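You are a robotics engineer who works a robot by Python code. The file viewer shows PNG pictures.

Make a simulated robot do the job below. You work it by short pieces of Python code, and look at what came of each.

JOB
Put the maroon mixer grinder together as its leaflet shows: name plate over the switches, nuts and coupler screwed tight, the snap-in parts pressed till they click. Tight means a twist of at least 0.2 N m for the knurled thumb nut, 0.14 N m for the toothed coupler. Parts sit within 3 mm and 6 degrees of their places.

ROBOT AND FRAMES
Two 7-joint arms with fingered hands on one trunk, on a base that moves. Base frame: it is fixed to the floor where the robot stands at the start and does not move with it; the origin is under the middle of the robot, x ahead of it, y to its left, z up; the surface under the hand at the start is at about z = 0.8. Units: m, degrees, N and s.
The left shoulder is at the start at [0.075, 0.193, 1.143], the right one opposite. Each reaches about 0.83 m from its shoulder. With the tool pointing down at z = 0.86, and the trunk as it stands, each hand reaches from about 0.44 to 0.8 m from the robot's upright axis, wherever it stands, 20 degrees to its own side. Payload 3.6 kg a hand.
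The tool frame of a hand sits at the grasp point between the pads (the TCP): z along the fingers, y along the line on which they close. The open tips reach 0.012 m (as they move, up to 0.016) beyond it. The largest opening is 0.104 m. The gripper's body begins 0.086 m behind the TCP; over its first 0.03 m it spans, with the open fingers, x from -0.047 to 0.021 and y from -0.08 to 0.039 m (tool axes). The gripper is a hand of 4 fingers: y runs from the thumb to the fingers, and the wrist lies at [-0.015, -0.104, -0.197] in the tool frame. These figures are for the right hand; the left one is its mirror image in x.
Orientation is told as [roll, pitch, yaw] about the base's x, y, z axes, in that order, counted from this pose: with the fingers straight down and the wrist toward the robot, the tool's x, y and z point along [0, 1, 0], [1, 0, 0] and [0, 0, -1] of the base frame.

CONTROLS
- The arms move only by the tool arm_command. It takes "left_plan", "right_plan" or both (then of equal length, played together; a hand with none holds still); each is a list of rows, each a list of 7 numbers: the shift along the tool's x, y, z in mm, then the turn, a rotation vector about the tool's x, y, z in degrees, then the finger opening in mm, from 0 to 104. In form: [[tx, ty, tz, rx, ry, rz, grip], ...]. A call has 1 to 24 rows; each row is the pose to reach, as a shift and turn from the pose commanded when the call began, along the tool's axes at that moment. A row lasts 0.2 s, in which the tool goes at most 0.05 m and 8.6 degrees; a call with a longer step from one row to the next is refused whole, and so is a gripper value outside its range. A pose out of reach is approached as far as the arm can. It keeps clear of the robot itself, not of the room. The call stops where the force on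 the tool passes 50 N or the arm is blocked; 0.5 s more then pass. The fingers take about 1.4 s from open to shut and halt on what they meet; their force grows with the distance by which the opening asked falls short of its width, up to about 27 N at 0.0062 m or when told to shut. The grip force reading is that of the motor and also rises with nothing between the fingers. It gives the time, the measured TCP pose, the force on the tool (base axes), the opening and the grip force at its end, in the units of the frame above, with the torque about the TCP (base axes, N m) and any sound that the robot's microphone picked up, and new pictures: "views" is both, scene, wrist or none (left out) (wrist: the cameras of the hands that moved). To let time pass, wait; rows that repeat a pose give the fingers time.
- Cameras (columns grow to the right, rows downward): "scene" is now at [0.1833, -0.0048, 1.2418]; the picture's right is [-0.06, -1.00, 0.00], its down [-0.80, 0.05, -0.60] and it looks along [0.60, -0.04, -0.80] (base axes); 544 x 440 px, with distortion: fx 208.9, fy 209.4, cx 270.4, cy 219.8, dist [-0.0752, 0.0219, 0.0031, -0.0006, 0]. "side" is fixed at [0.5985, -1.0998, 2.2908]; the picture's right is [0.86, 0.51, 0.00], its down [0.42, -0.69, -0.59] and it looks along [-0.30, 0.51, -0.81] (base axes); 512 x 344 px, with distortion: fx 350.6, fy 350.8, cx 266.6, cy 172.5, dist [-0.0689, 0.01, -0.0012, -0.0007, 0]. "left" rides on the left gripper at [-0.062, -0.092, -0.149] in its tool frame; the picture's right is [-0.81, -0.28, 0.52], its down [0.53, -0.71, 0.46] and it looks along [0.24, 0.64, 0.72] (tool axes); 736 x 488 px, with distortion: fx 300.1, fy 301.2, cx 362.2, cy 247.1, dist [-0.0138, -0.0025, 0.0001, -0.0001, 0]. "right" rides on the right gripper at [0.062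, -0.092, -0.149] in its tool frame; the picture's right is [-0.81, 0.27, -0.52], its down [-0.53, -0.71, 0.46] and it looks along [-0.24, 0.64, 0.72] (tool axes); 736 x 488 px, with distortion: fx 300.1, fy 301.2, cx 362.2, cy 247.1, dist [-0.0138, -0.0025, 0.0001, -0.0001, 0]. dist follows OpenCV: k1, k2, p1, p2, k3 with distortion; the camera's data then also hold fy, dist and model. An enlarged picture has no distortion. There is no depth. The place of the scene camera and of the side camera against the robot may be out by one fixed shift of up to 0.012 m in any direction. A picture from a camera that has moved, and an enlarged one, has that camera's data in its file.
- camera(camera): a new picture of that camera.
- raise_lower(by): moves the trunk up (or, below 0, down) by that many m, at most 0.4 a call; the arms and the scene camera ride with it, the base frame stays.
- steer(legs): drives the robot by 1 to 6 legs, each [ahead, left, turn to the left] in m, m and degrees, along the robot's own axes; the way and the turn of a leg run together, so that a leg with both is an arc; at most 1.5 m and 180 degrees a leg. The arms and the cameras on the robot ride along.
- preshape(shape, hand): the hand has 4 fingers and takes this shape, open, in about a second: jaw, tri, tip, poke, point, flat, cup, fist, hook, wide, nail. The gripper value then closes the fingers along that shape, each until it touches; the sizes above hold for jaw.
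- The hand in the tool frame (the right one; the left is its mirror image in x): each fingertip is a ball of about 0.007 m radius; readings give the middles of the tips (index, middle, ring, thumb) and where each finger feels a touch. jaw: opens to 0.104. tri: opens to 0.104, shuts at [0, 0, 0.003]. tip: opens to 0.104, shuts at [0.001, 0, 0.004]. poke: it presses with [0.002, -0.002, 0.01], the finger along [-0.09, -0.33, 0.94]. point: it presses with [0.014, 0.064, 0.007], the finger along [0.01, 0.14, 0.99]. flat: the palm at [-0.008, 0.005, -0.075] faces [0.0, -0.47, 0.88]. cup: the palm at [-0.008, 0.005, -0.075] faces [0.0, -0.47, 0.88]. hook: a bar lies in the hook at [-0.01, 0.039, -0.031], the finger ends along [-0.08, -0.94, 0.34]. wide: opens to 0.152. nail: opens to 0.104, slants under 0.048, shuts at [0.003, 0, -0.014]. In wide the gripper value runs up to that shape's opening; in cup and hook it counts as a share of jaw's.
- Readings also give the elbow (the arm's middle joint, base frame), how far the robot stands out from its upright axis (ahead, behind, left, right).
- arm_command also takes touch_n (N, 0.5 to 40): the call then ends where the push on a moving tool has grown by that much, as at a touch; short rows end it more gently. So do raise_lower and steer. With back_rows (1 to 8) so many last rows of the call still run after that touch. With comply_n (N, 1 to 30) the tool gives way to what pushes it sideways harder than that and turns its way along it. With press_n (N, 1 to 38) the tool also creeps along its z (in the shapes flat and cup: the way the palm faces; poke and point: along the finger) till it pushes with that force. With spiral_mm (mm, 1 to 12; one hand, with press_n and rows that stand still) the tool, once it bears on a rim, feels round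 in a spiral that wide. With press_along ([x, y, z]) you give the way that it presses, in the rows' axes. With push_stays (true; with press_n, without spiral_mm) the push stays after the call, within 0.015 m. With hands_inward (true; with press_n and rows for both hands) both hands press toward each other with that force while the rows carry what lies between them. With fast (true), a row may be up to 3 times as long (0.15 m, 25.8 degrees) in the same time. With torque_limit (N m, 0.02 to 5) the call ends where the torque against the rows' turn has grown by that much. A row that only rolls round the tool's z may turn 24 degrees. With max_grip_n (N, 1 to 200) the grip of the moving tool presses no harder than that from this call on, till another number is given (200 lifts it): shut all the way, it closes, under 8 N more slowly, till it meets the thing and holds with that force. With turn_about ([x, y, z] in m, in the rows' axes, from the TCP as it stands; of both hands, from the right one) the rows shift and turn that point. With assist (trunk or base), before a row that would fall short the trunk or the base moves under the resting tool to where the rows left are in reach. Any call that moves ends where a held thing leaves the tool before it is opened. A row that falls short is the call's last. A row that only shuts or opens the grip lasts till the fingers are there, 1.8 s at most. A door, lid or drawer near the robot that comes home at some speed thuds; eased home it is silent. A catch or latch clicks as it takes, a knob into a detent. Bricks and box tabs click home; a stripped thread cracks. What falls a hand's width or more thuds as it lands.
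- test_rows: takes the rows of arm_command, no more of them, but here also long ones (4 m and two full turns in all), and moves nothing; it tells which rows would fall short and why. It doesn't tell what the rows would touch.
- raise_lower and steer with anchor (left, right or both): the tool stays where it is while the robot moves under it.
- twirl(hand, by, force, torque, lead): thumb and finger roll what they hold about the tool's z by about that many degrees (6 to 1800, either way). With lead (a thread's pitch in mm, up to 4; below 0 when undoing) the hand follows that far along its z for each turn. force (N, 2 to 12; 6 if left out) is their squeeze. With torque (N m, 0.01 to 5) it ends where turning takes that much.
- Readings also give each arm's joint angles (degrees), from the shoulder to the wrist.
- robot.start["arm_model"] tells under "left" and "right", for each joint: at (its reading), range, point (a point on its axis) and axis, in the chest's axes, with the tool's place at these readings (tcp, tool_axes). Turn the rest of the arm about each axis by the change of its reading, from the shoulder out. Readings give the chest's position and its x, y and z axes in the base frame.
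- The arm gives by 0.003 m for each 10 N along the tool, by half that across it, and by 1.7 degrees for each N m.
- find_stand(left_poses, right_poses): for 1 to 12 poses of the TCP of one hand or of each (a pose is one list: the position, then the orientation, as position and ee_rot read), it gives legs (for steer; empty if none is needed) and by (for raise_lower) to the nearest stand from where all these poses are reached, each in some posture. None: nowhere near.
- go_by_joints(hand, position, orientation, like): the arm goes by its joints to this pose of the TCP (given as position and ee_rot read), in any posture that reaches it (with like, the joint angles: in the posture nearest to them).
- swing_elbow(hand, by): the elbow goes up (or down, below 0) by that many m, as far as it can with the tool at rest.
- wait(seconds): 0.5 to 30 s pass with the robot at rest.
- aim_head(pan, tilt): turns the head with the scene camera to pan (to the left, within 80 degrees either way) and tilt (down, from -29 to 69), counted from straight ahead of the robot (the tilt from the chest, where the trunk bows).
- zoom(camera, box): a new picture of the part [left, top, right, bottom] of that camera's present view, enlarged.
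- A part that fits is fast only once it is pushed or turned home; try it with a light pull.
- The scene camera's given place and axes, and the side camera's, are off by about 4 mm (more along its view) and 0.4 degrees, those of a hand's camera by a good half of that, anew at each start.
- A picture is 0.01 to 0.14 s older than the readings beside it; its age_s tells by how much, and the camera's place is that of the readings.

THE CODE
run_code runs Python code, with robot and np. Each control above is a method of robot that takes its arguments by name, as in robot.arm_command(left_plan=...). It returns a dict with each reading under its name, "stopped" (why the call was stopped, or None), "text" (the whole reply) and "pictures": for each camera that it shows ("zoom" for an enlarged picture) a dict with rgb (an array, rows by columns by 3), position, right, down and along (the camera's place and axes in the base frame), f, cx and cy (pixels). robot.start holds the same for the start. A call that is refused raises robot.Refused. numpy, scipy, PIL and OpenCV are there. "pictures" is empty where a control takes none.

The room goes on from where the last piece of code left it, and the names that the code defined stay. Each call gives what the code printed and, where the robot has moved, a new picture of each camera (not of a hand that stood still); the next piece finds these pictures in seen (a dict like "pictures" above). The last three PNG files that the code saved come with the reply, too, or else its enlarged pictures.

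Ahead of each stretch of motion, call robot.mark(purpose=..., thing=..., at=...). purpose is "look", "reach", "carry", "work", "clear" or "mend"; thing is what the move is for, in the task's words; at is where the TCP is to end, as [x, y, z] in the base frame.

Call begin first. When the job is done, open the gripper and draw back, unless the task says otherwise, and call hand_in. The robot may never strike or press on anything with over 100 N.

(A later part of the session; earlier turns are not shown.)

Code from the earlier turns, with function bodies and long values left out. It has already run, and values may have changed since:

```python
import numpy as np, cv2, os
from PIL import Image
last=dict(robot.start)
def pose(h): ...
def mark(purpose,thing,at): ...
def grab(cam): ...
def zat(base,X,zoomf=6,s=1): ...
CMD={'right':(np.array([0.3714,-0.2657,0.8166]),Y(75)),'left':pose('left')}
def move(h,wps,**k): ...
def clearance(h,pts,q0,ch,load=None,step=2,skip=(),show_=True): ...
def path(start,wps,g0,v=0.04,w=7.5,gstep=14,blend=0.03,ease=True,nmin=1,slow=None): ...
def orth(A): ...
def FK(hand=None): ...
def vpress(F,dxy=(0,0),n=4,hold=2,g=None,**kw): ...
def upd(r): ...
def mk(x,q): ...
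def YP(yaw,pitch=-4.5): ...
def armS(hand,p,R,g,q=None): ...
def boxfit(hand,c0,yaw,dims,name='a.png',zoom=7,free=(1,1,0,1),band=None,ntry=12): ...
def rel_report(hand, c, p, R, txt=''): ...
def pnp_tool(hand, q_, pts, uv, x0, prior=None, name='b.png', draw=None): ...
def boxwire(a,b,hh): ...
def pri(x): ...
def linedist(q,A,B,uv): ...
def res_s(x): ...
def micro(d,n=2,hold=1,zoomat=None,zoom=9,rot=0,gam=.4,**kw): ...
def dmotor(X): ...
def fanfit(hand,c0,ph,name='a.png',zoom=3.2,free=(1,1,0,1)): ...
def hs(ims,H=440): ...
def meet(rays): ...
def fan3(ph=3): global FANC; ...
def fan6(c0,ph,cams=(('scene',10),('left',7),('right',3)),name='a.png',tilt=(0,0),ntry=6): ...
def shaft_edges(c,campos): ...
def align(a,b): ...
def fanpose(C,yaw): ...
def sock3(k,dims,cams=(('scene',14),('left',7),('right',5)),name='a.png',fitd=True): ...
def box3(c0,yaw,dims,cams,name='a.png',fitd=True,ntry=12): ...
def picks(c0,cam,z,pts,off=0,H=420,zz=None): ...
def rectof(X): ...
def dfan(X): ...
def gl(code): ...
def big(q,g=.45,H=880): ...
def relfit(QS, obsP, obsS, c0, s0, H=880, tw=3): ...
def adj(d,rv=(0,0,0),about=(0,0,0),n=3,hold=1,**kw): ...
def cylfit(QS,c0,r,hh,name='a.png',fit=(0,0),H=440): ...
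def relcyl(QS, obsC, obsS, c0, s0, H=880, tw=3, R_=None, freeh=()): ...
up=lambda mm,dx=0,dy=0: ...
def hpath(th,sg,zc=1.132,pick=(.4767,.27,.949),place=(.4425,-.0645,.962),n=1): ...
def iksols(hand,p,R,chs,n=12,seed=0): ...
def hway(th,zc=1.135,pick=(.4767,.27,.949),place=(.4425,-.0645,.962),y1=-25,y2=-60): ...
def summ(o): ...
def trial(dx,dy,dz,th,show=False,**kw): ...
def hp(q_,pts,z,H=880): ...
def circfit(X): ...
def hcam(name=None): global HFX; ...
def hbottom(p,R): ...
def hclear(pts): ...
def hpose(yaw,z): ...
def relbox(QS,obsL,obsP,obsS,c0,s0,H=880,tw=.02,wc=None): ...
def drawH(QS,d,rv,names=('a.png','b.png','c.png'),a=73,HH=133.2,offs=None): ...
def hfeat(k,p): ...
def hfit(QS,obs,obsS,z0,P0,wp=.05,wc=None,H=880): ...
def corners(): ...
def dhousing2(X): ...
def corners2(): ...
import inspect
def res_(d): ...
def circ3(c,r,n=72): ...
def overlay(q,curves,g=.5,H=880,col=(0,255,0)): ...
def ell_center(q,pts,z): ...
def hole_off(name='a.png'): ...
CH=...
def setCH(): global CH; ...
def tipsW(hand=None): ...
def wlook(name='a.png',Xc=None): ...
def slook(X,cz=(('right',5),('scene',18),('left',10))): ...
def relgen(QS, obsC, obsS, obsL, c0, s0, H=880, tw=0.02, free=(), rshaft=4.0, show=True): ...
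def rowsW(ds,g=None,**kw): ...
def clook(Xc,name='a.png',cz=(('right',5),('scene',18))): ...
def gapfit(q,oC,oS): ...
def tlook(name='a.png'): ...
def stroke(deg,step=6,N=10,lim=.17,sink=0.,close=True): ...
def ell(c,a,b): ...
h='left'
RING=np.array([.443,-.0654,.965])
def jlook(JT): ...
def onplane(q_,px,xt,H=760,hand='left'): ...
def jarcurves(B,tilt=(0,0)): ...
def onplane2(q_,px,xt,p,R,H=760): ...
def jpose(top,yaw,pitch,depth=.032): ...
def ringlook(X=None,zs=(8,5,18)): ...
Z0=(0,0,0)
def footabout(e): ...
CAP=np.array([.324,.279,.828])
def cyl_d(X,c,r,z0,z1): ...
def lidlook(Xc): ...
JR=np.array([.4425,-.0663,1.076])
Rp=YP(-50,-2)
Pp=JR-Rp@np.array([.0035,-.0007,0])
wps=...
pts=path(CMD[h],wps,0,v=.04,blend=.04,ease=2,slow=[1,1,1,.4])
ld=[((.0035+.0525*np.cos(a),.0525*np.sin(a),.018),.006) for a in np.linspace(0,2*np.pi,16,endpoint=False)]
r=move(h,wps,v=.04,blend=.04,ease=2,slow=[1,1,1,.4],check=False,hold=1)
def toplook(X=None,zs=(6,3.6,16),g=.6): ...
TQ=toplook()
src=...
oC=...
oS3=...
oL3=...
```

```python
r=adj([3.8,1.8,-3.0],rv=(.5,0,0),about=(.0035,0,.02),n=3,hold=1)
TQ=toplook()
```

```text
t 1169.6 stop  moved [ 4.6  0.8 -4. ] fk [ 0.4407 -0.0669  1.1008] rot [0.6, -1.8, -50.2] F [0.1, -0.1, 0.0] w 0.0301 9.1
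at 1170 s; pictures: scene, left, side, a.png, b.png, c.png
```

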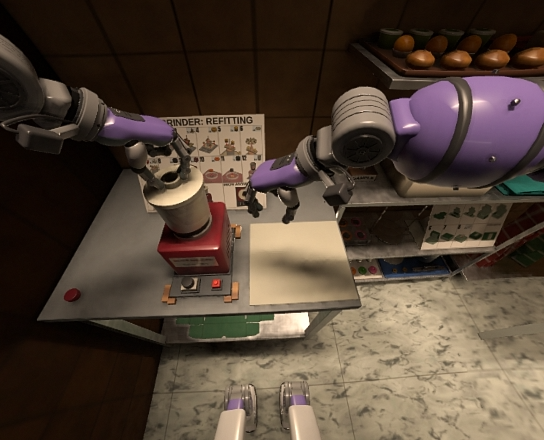

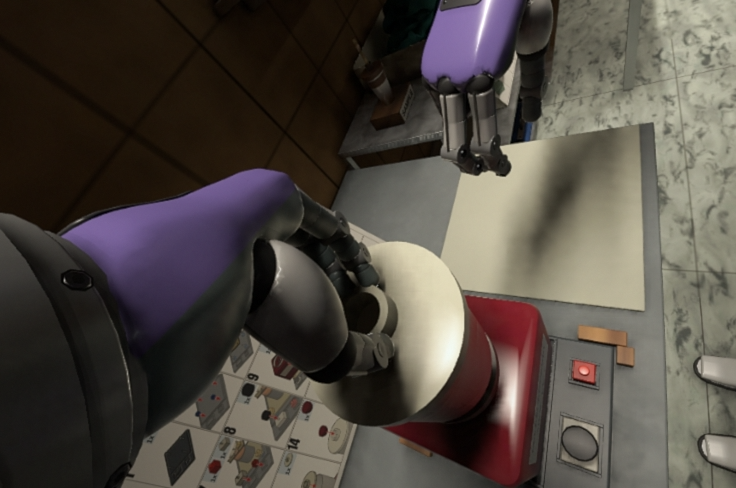

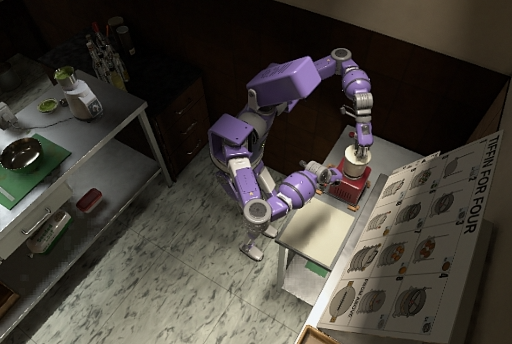

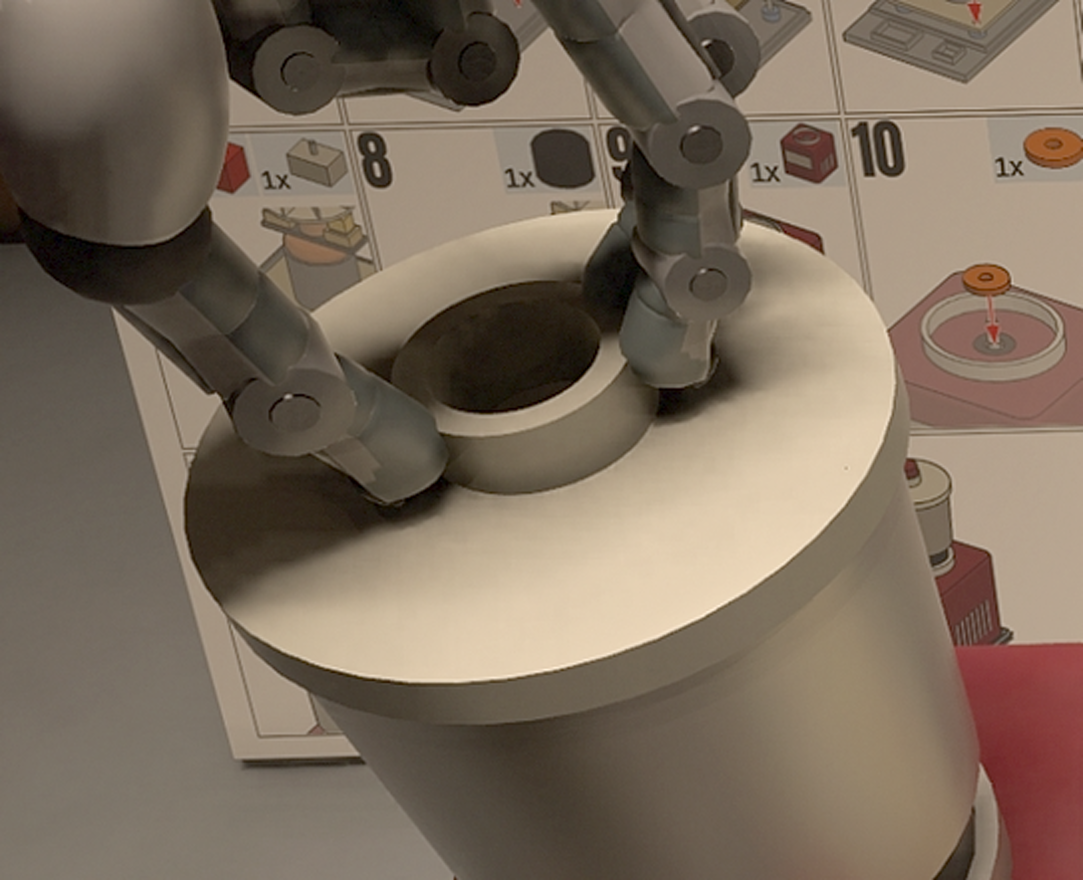

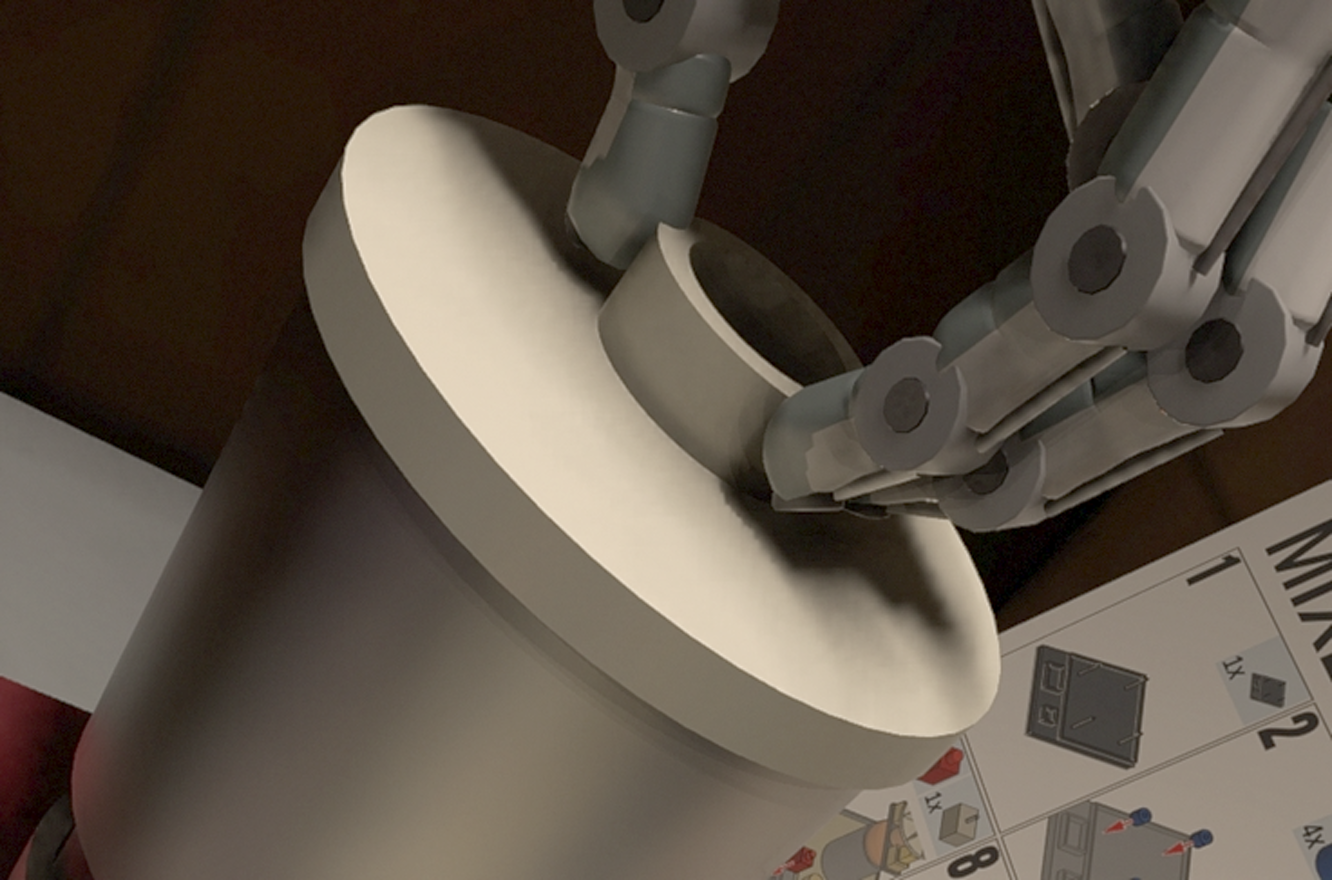

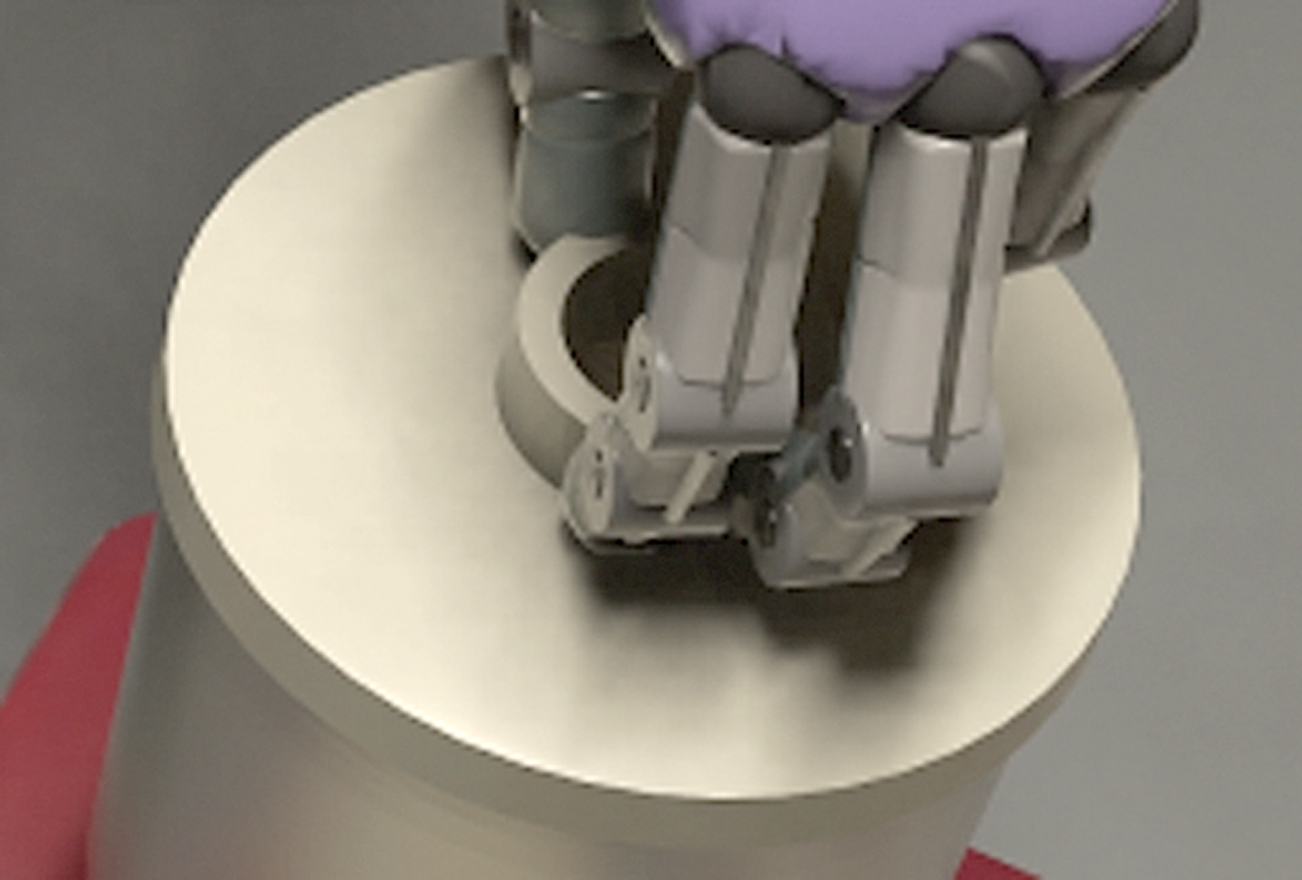

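```python
oC=[[(9.84,57.7,[(184,515),(207,595),(275,651),(365,678),(450,683),(570,663),(710,611),(818,535),(880,448),(896,378),(872,302),(808,248),(570,213),(455,242),(345,293),(212,420)]),(0,57.7,[(285,680),(375,714),(470,724),(590,704),(730,651),(838,570),(897,484),(910,422)])],
    [(9.84,57.7,[(342,160),(360,122),(412,104),(490,120),(349,212),(388,302),(462,415),(568,530),(686,630),(803,700),(900,734),(958,736),(993,706),(998,655),(975,570)]),(0,57.7,[(303,245),(316,308),(364,410),(452,526),(560,630),(676,712),(792,769),(875,790)])],
    [(9.84,57.7,[(166,340),(189,250),(269,150),(379,85),(479,59),(184,455),(249,570),(359,680),(499,758),(649,796),(789,797),(929,756),(1049,679),(1123,571),(1140,470),(1118,370),(1068,280)]),(0,57.7,[(152,415),(180,540),(260,660),(380,760),(1040,715)])]]
oS4=[oS3[0],[((0,0,-88.5),49.58,[(72,790),(84,860)])]+[(Z0,53.2,[(u+2,v) for u,v in oS3[1][0][2]])],oS3[2]]
oL4=[oL3[0],[(u+2,v) for u,v in oL3[1]],oL3[2]]
e,tl=relcone(TQ,oC,oS4,oL4,JR+[0,0,.002],JR)
```

```text
part - seat (mm) [ 0.18 -1.16  2.29] tilt [-0.7  0.5] cam off [-0.2  0.9  0.6 -0.2  0.8 -0.8] {} rms 0.38
at 1170 s; pictures: none, as the robot has not moved
```

```python
ZF0=FK()[2]
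r=rowsW([(-.1,.8,-1),(-.1,1.1,-2.4)]+[(-.1,1.1,-z) for z in (4,6,8,10,12,14)],touch_n=4); print(r['left_ft_torque'],'skirt rel rim',2.3+(FK()[2]-ZF0)*1000)
TQ=toplook()
```

```text
t 1171.5 stop stopped in row 7 (left hand): the force on the tool changed  moved [ 0.4  1.6 -6.4] fk [ 0.4411 -0.0653  1.0944] F [0.9, -0.6, 1.1] w 0.0306 9.3 [[-0.0075, 0.0145, 0.0027], [0.0079, 0.017, 0.0035], None, [0.0012, -0.0189, 0.0026]]
[-0.02, 0.0, 0.01] skirt rel rim -4.094105398792149
at 1172 s; pictures: scene, left, side, a.png, b.png, c.png
```

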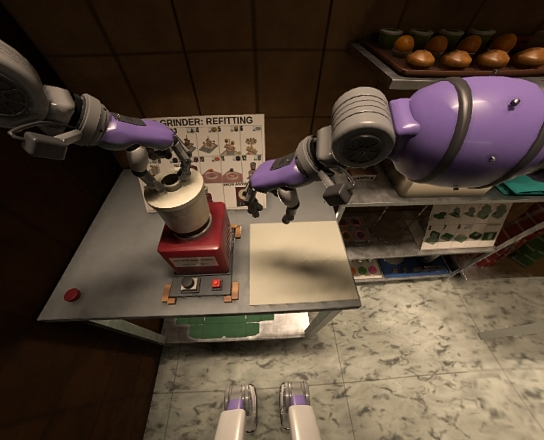

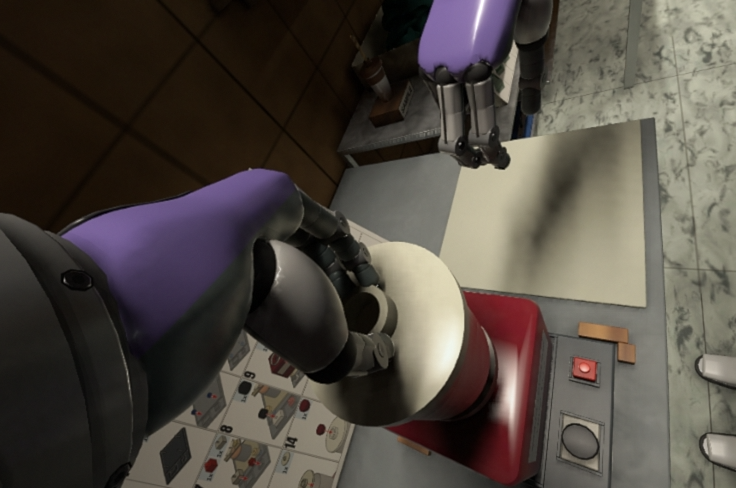

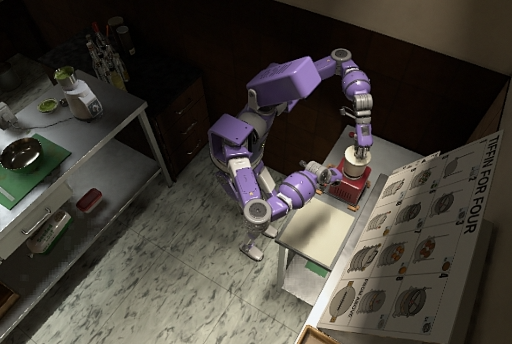

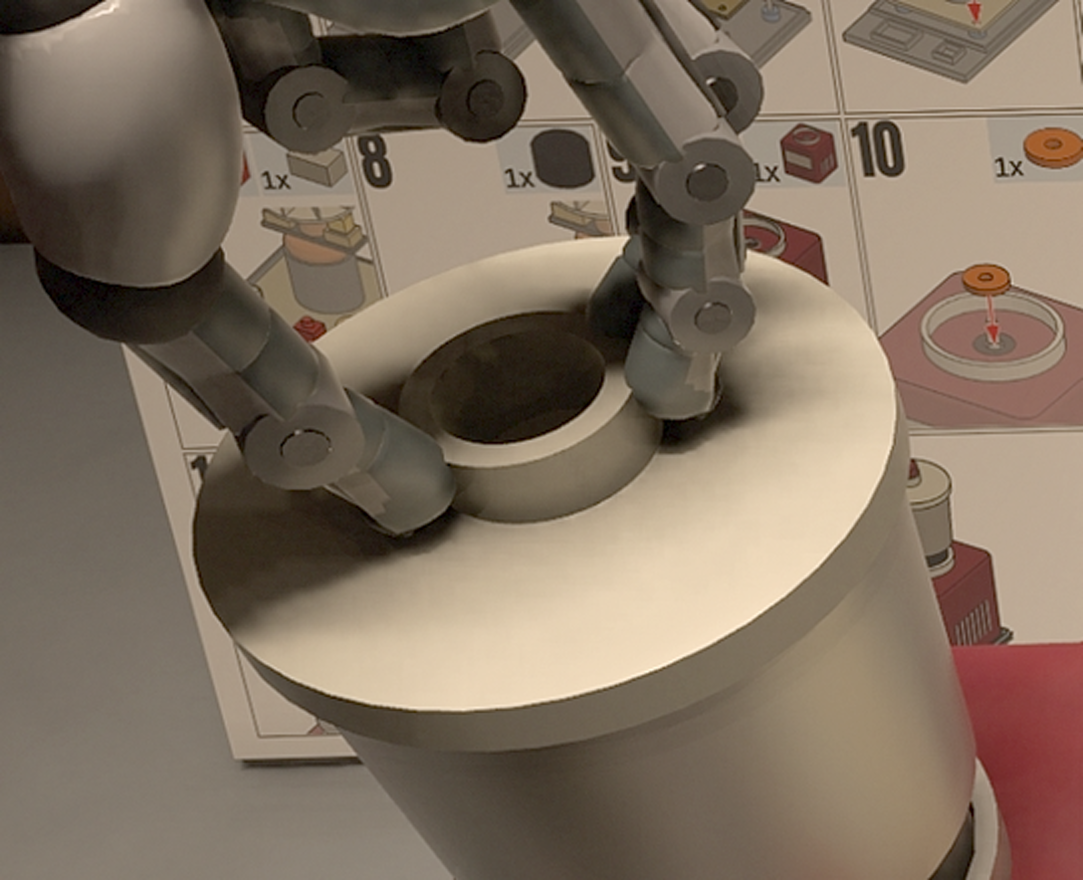

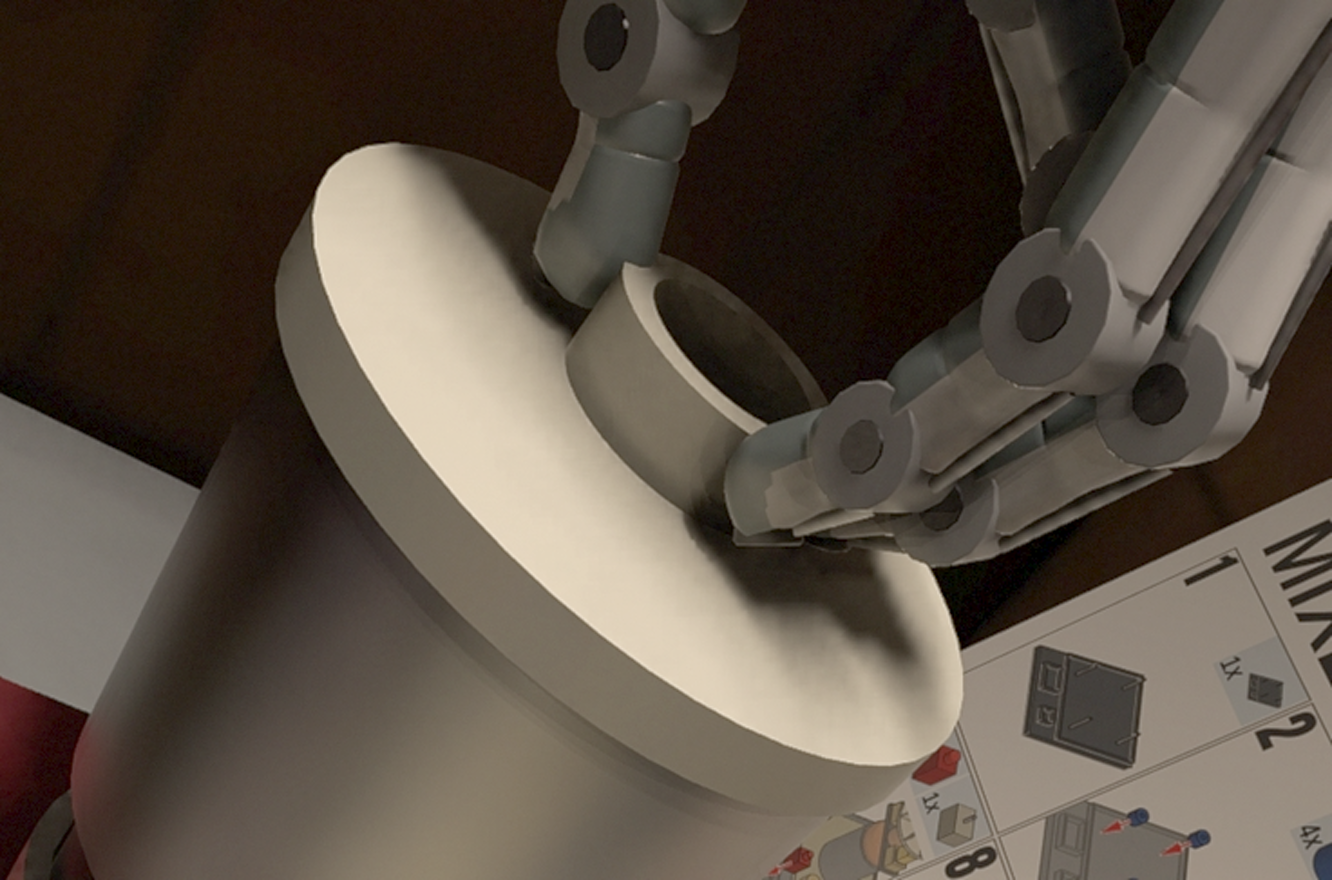

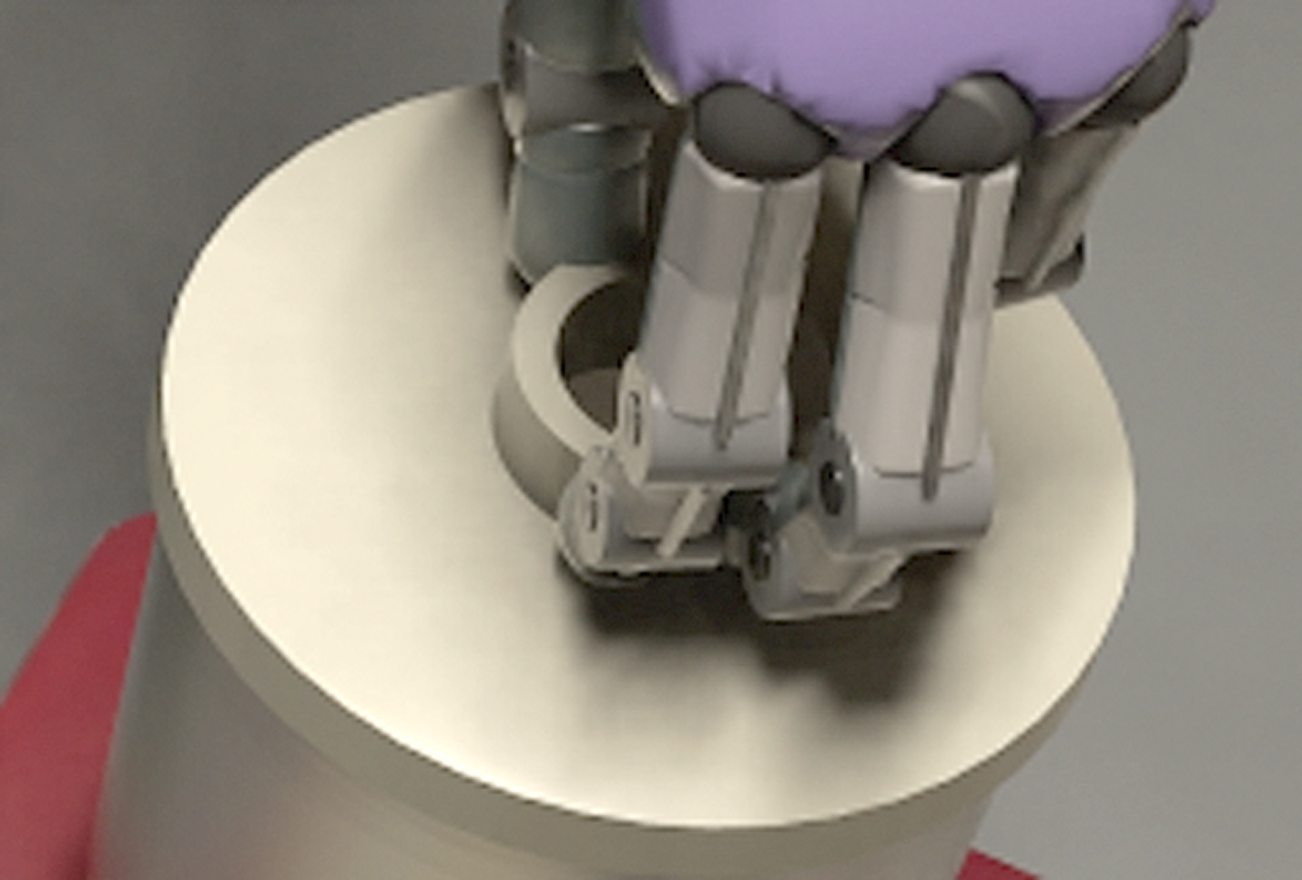

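```python
mark('work','lid',pose(h)[0]-[0,0,.004])
r=vpress(18,n=1,hold=7); print(r['left_ft_torque'],r['left_fingertips'])
TQ=toplook()
```

```text
*** HEARD snap at 1173.5
t 1173.5 stop None moved [ 1.3 -0.5 -4.1] fk [ 0.4424 -0.0658  1.0903] F [-0.7, 0.1, 17.8] w 0.0319 tips [-0.009, 0.0185, 0.0023] [-0.0011, -0.0239, 0.0018] | left_mean force: [-1.24, 0.49, 14.22] left_touch: [[-0.0067, 0.0143, 0.0033], [0.008, 0.0169, 0.0031], -, [-0.0019, -0.0236, 0.0062]] heard: snap
[0.21, 0.2, -0.02] [[-0.009, 0.0185, 0.0023], [0.0097, 0.0212, 0.0032], [0.0246, -0.0041, -0.0657], [-0.0011, -0.0239, 0.0018]]
at 1173 s; pictures: scene, left, side, a.png, b.png, c.png
```

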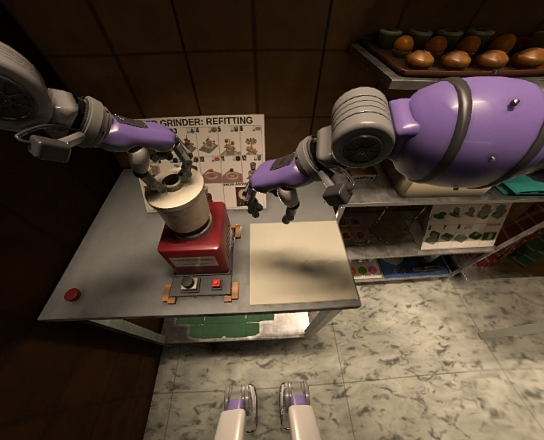

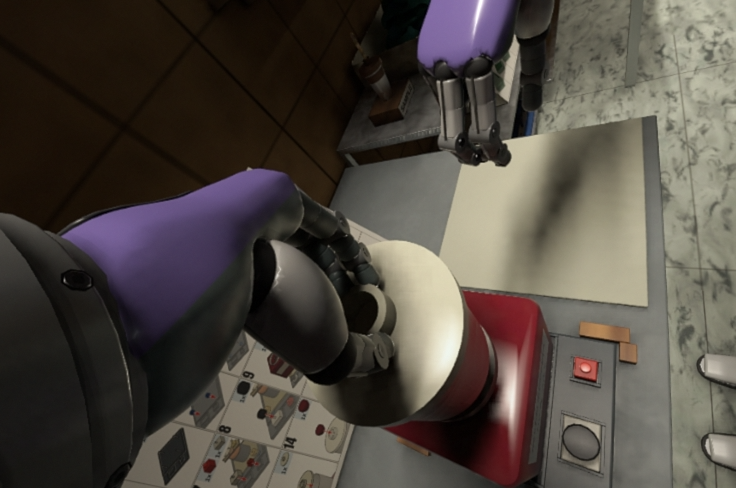

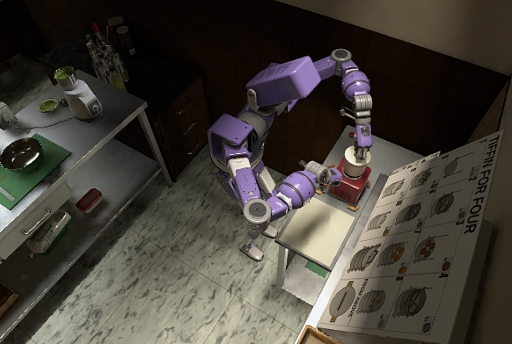

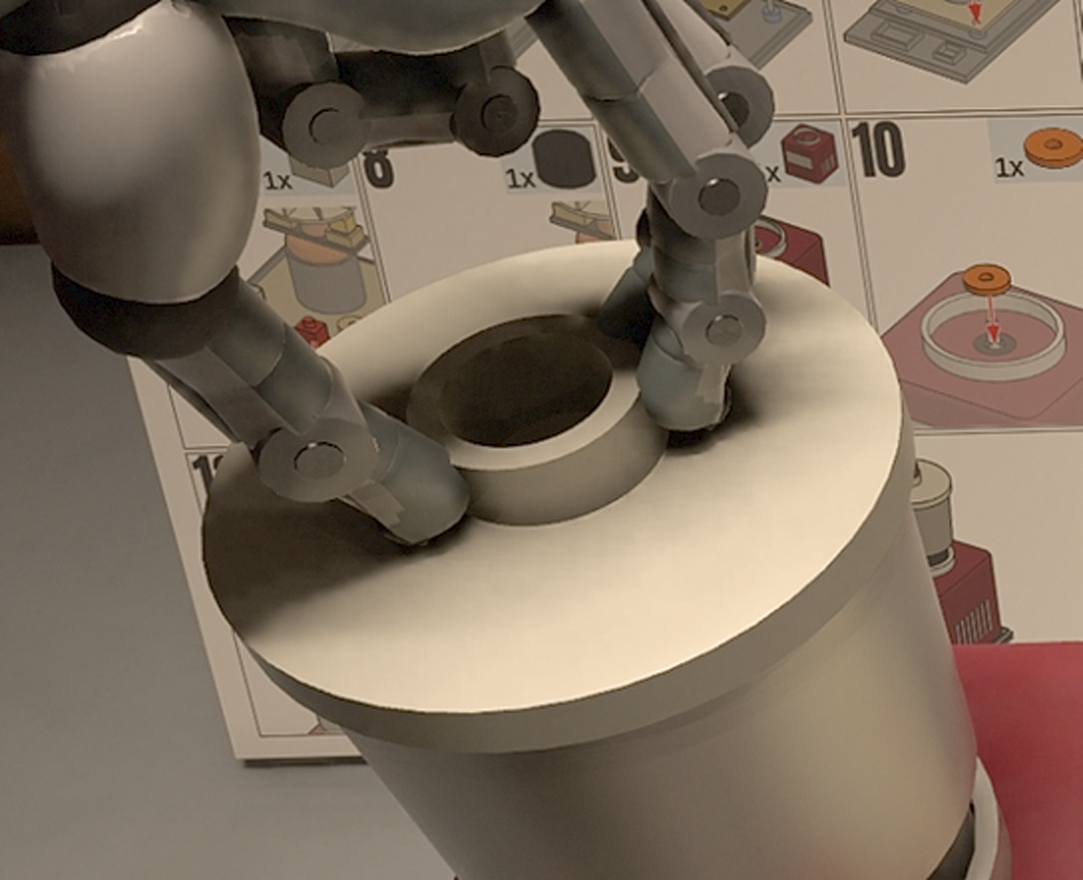

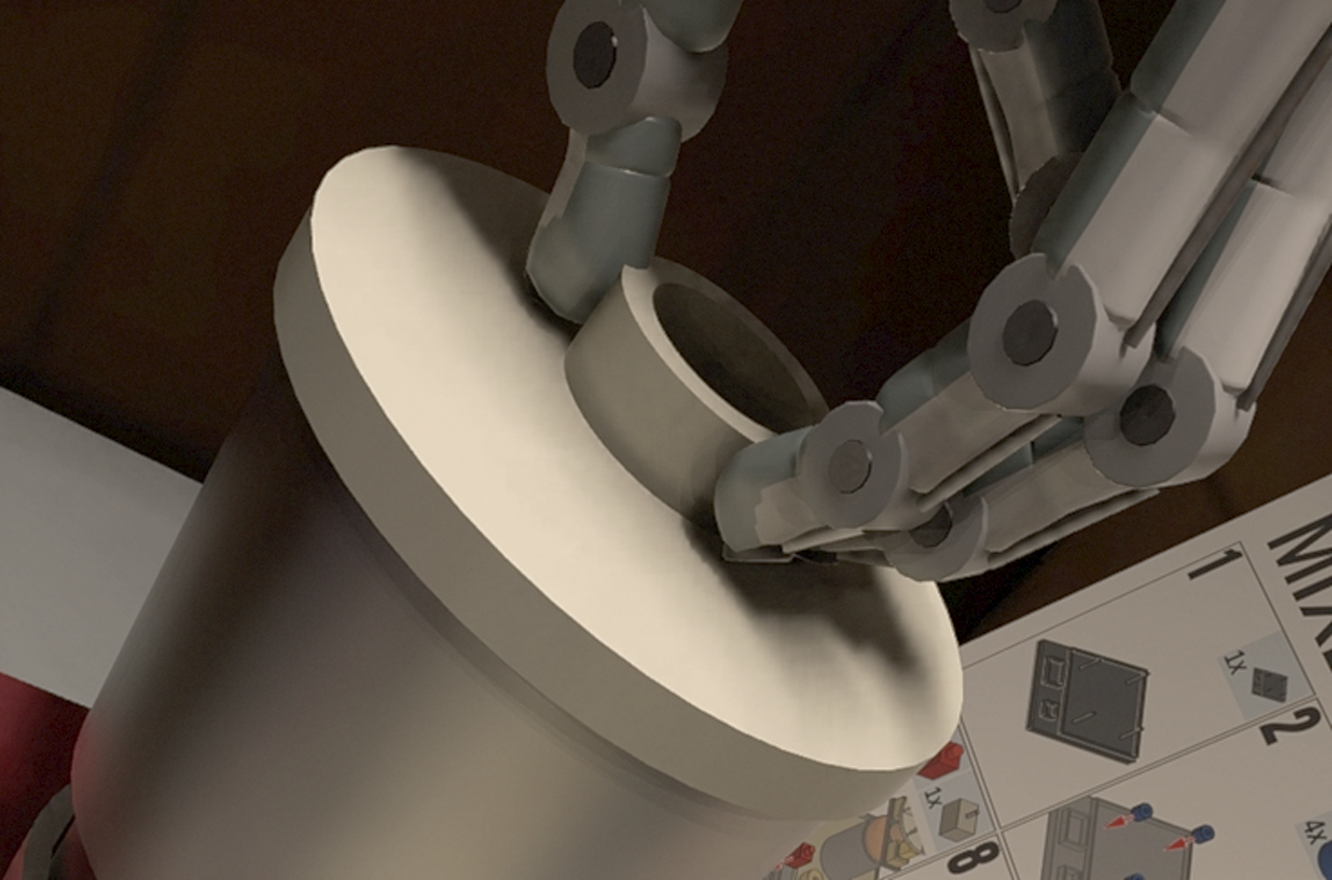

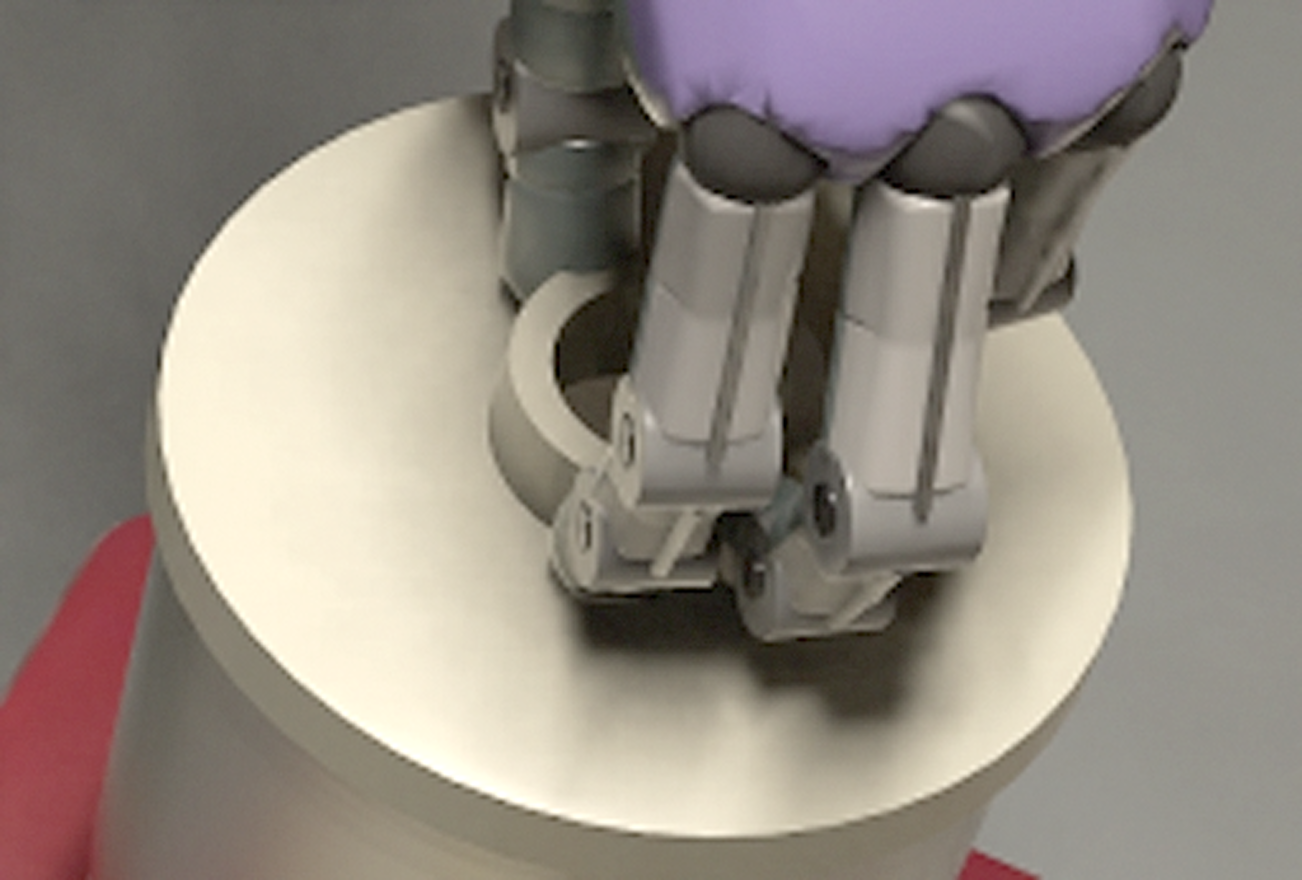

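```python
ZF0=FK()[2]; mark('work','lid',pose(h)[0]+[0,0,.004])
r=rowsW([(0,0,z) for z in (2,4,5.5,5.5,5.5,5.5)]); print(r.get('left_mean force'))
TQ=[zat(grab('right'),JR+[0,0,-.05],2.6),zat(grab('scene'),JR+[0,0,-.05],5)]
def lidcurves(B): return [circ3(B,.0577,48),circ3(B+[0,0,.0098],.0577,48)]
Image.fromarray(np.hstack([overlay(q,jarcurves(RING+[0,-.0008,-.012])[1:2]+[circ3(RING,.0491,48)]+lidcurves(JR+[.0003,0,-.0052]),.5,760) for q in TQ[:1]]+[big(TQ[1],.5,760)[:,60:860]])).save('a.png')
```

```text
t 1174.7 stop  moved [-0.9  0.2  0.6] fk [ 0.4414 -0.0657  1.0909] F [-1.4, -2.9, 8.6] w 0.0318 8.6 [[-0.0069, 0.0144, 0.0021], [0.0086, 0.0171, 0.0028], None, [-0.0002, -0.0203, 0.0044]]
[-0.89, -2.33, 7.9]
at 1175 s; pictures: scene, side, a.png
```

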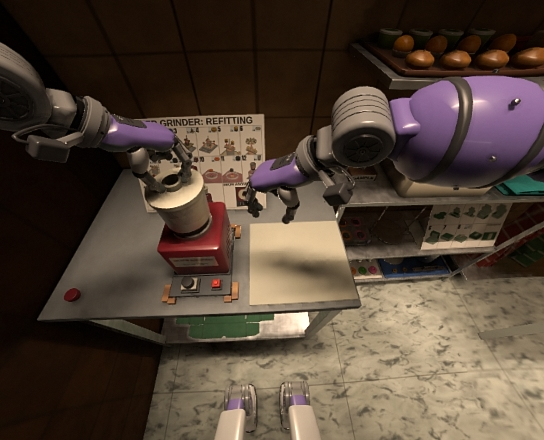

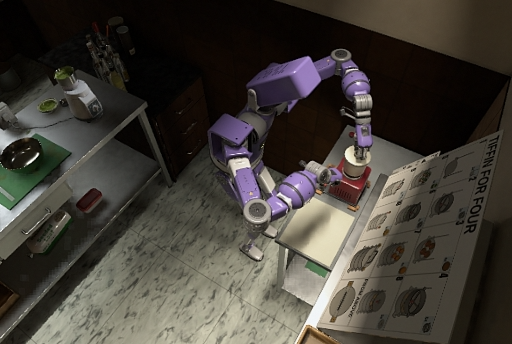

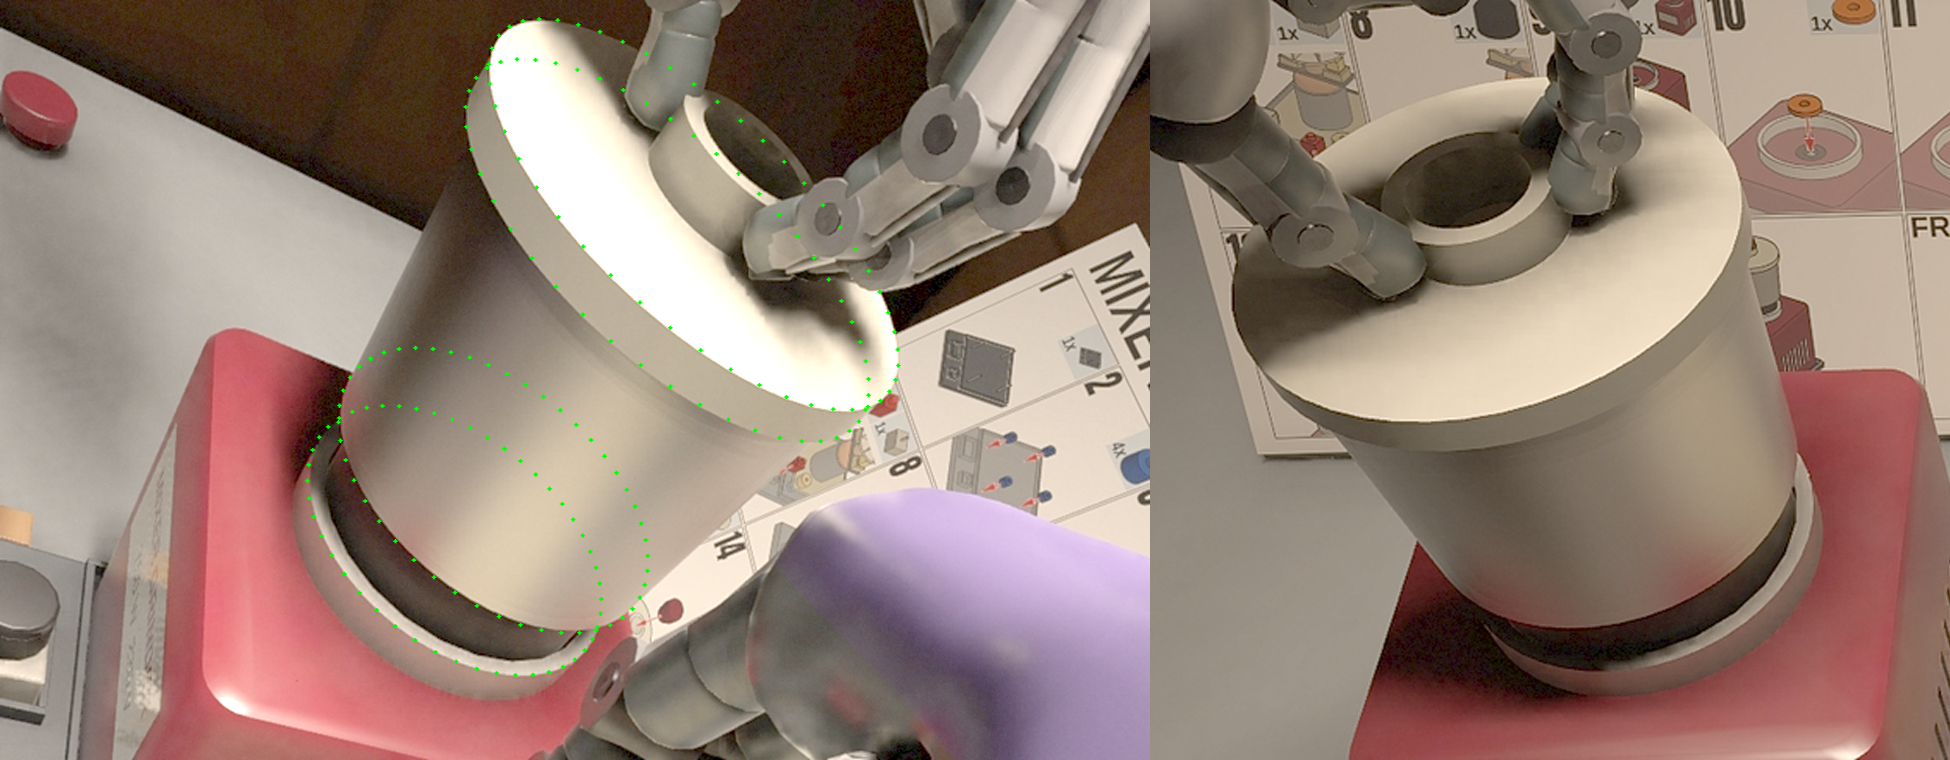

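```python
r=rowsW([(0,0,z) for z in (2.5,5,7.5,7.5,7.5,7.5)]); print(r.get('left_mean force'))
def fulllook():
    TQ=[zat(grab('right'),JR+[0,0,-.05],2.6),zat(grab('scene'),JR+[0,0,-.05],5)]
    Image.fromarray(np.hstack([overlay(q,jarcurves(RING+[0,-.0008,-.012])[1:2]+[circ3(RING,.0491,48)]+lidcurves(JR+[.0003,0,-.0052]),.5,760) for q in TQ[:1]]+[big(TQ[1],.5,760)[:,60:860]])).save('a.png'); return TQ
TQ=fulllook()
```

```text
t 1176.0 stop  moved [-0.3  0.6  4.6] fk [ 0.4411 -0.0651  1.0956] F [-0.1, 0.4, -2.8] w 0.0308 9.3 [[-0.0068, 0.0163, 0.0024], [0.0081, 0.0179, 0.0029], None, [0.0009, -0.0197, 0.0026]]
[0.11, -0.17, -3.22]
at 1176 s; pictures: scene, left, side, a.png
```

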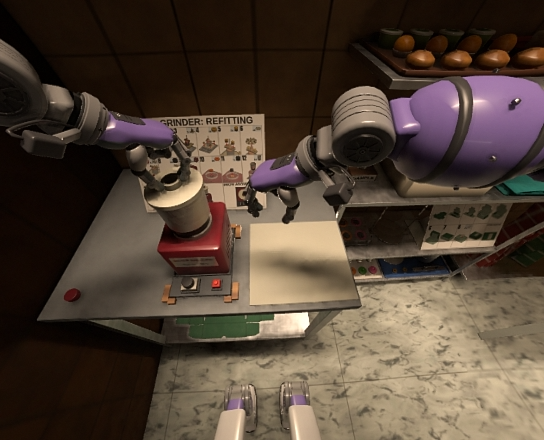

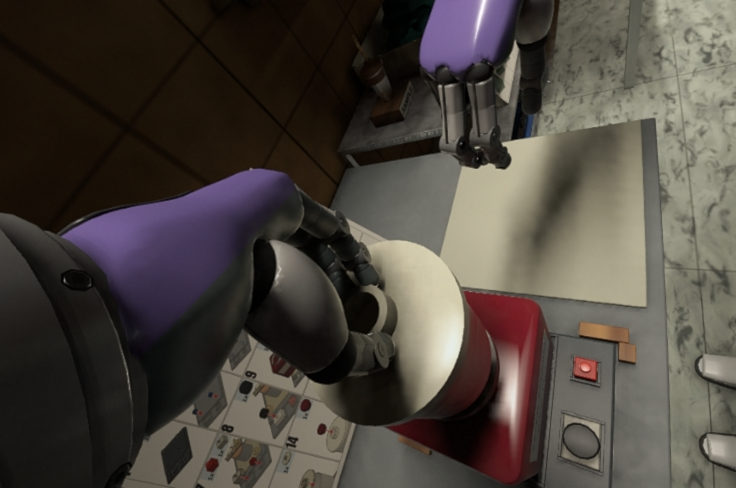

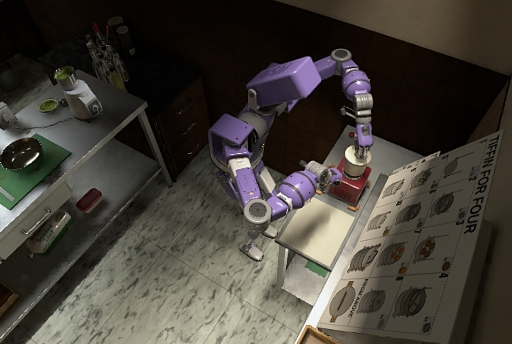

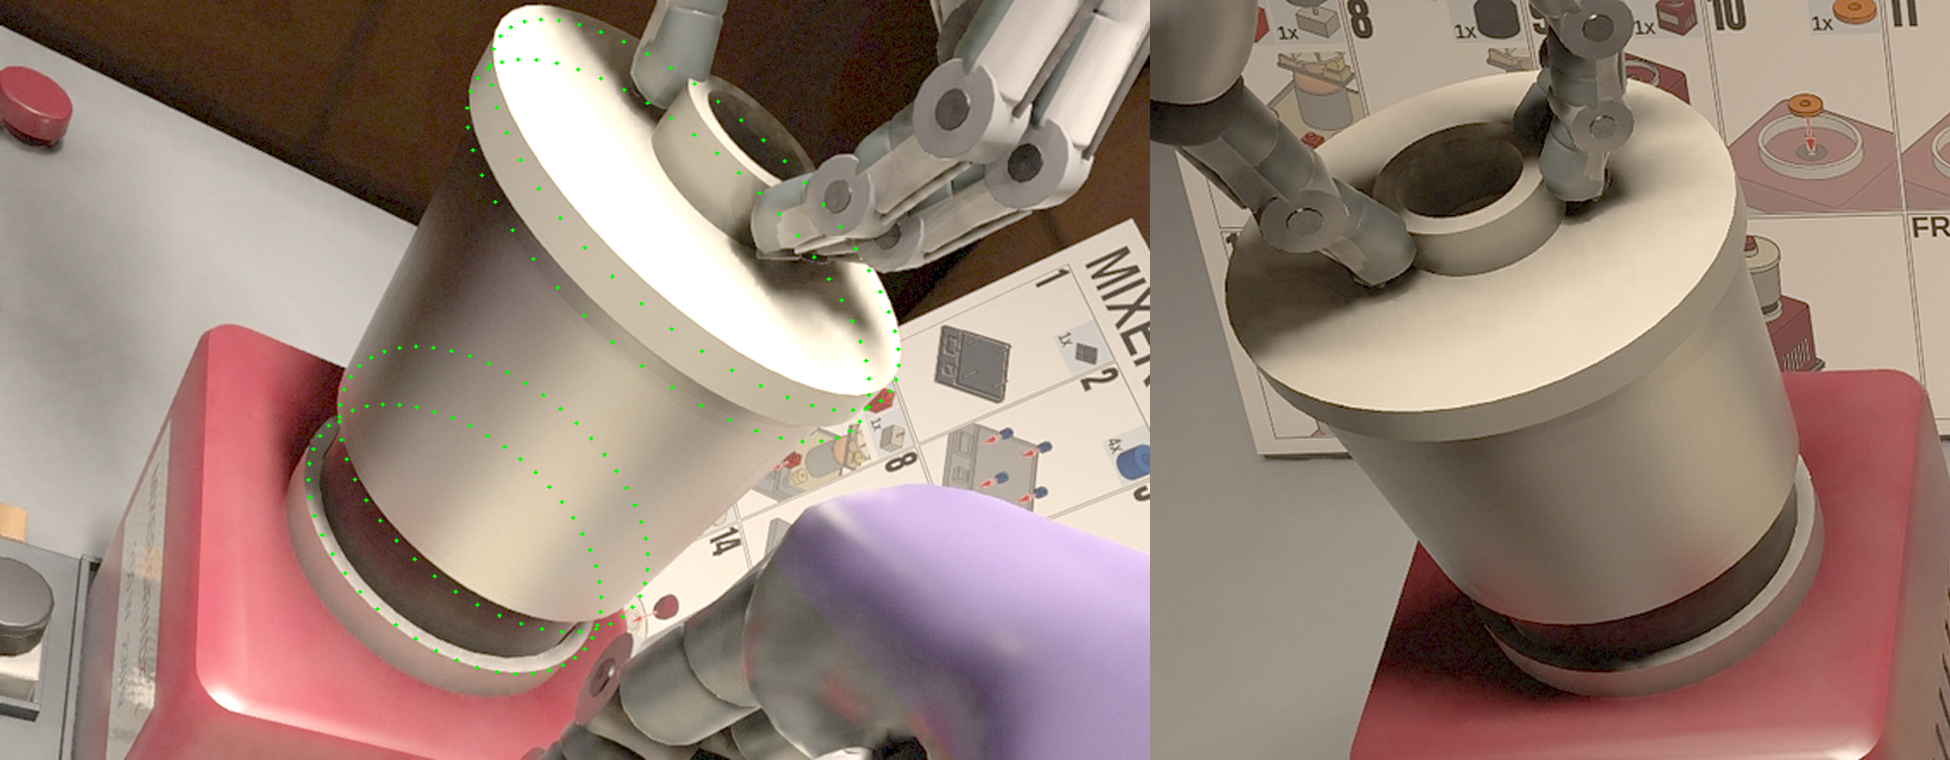

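```python
mark('clear','lid',pose(h)[0]-[0,0,.004])
r=rowsW([(0,0,-2,0),(0,0,-4,0),(0,0,-4.5,0),(0,0,-4,50)])
KQ=[zat(grab('scene'),CAP-[0,0,.01],22),zat(grab('side'),CAP-[0,0,.01],34),zat(grab('right'),CAP-[0,0,.01],16)]
for q,n in zip(KQ,'abc'): Image.fromarray(big(q,.5)).save(n+'.png')
```

```text
t 1178.3 stop  moved [-0.  -0.7 -4.1] fk [ 0.4411 -0.0657  1.0915] F [-0.2, 1.5, -0.7] w 0.0513 0.1 [None, None, None, [-0.0042, -0.0384, 0.0122]]
at 1178 s; pictures: scene, left, side, a.png, b.png, c.png
```

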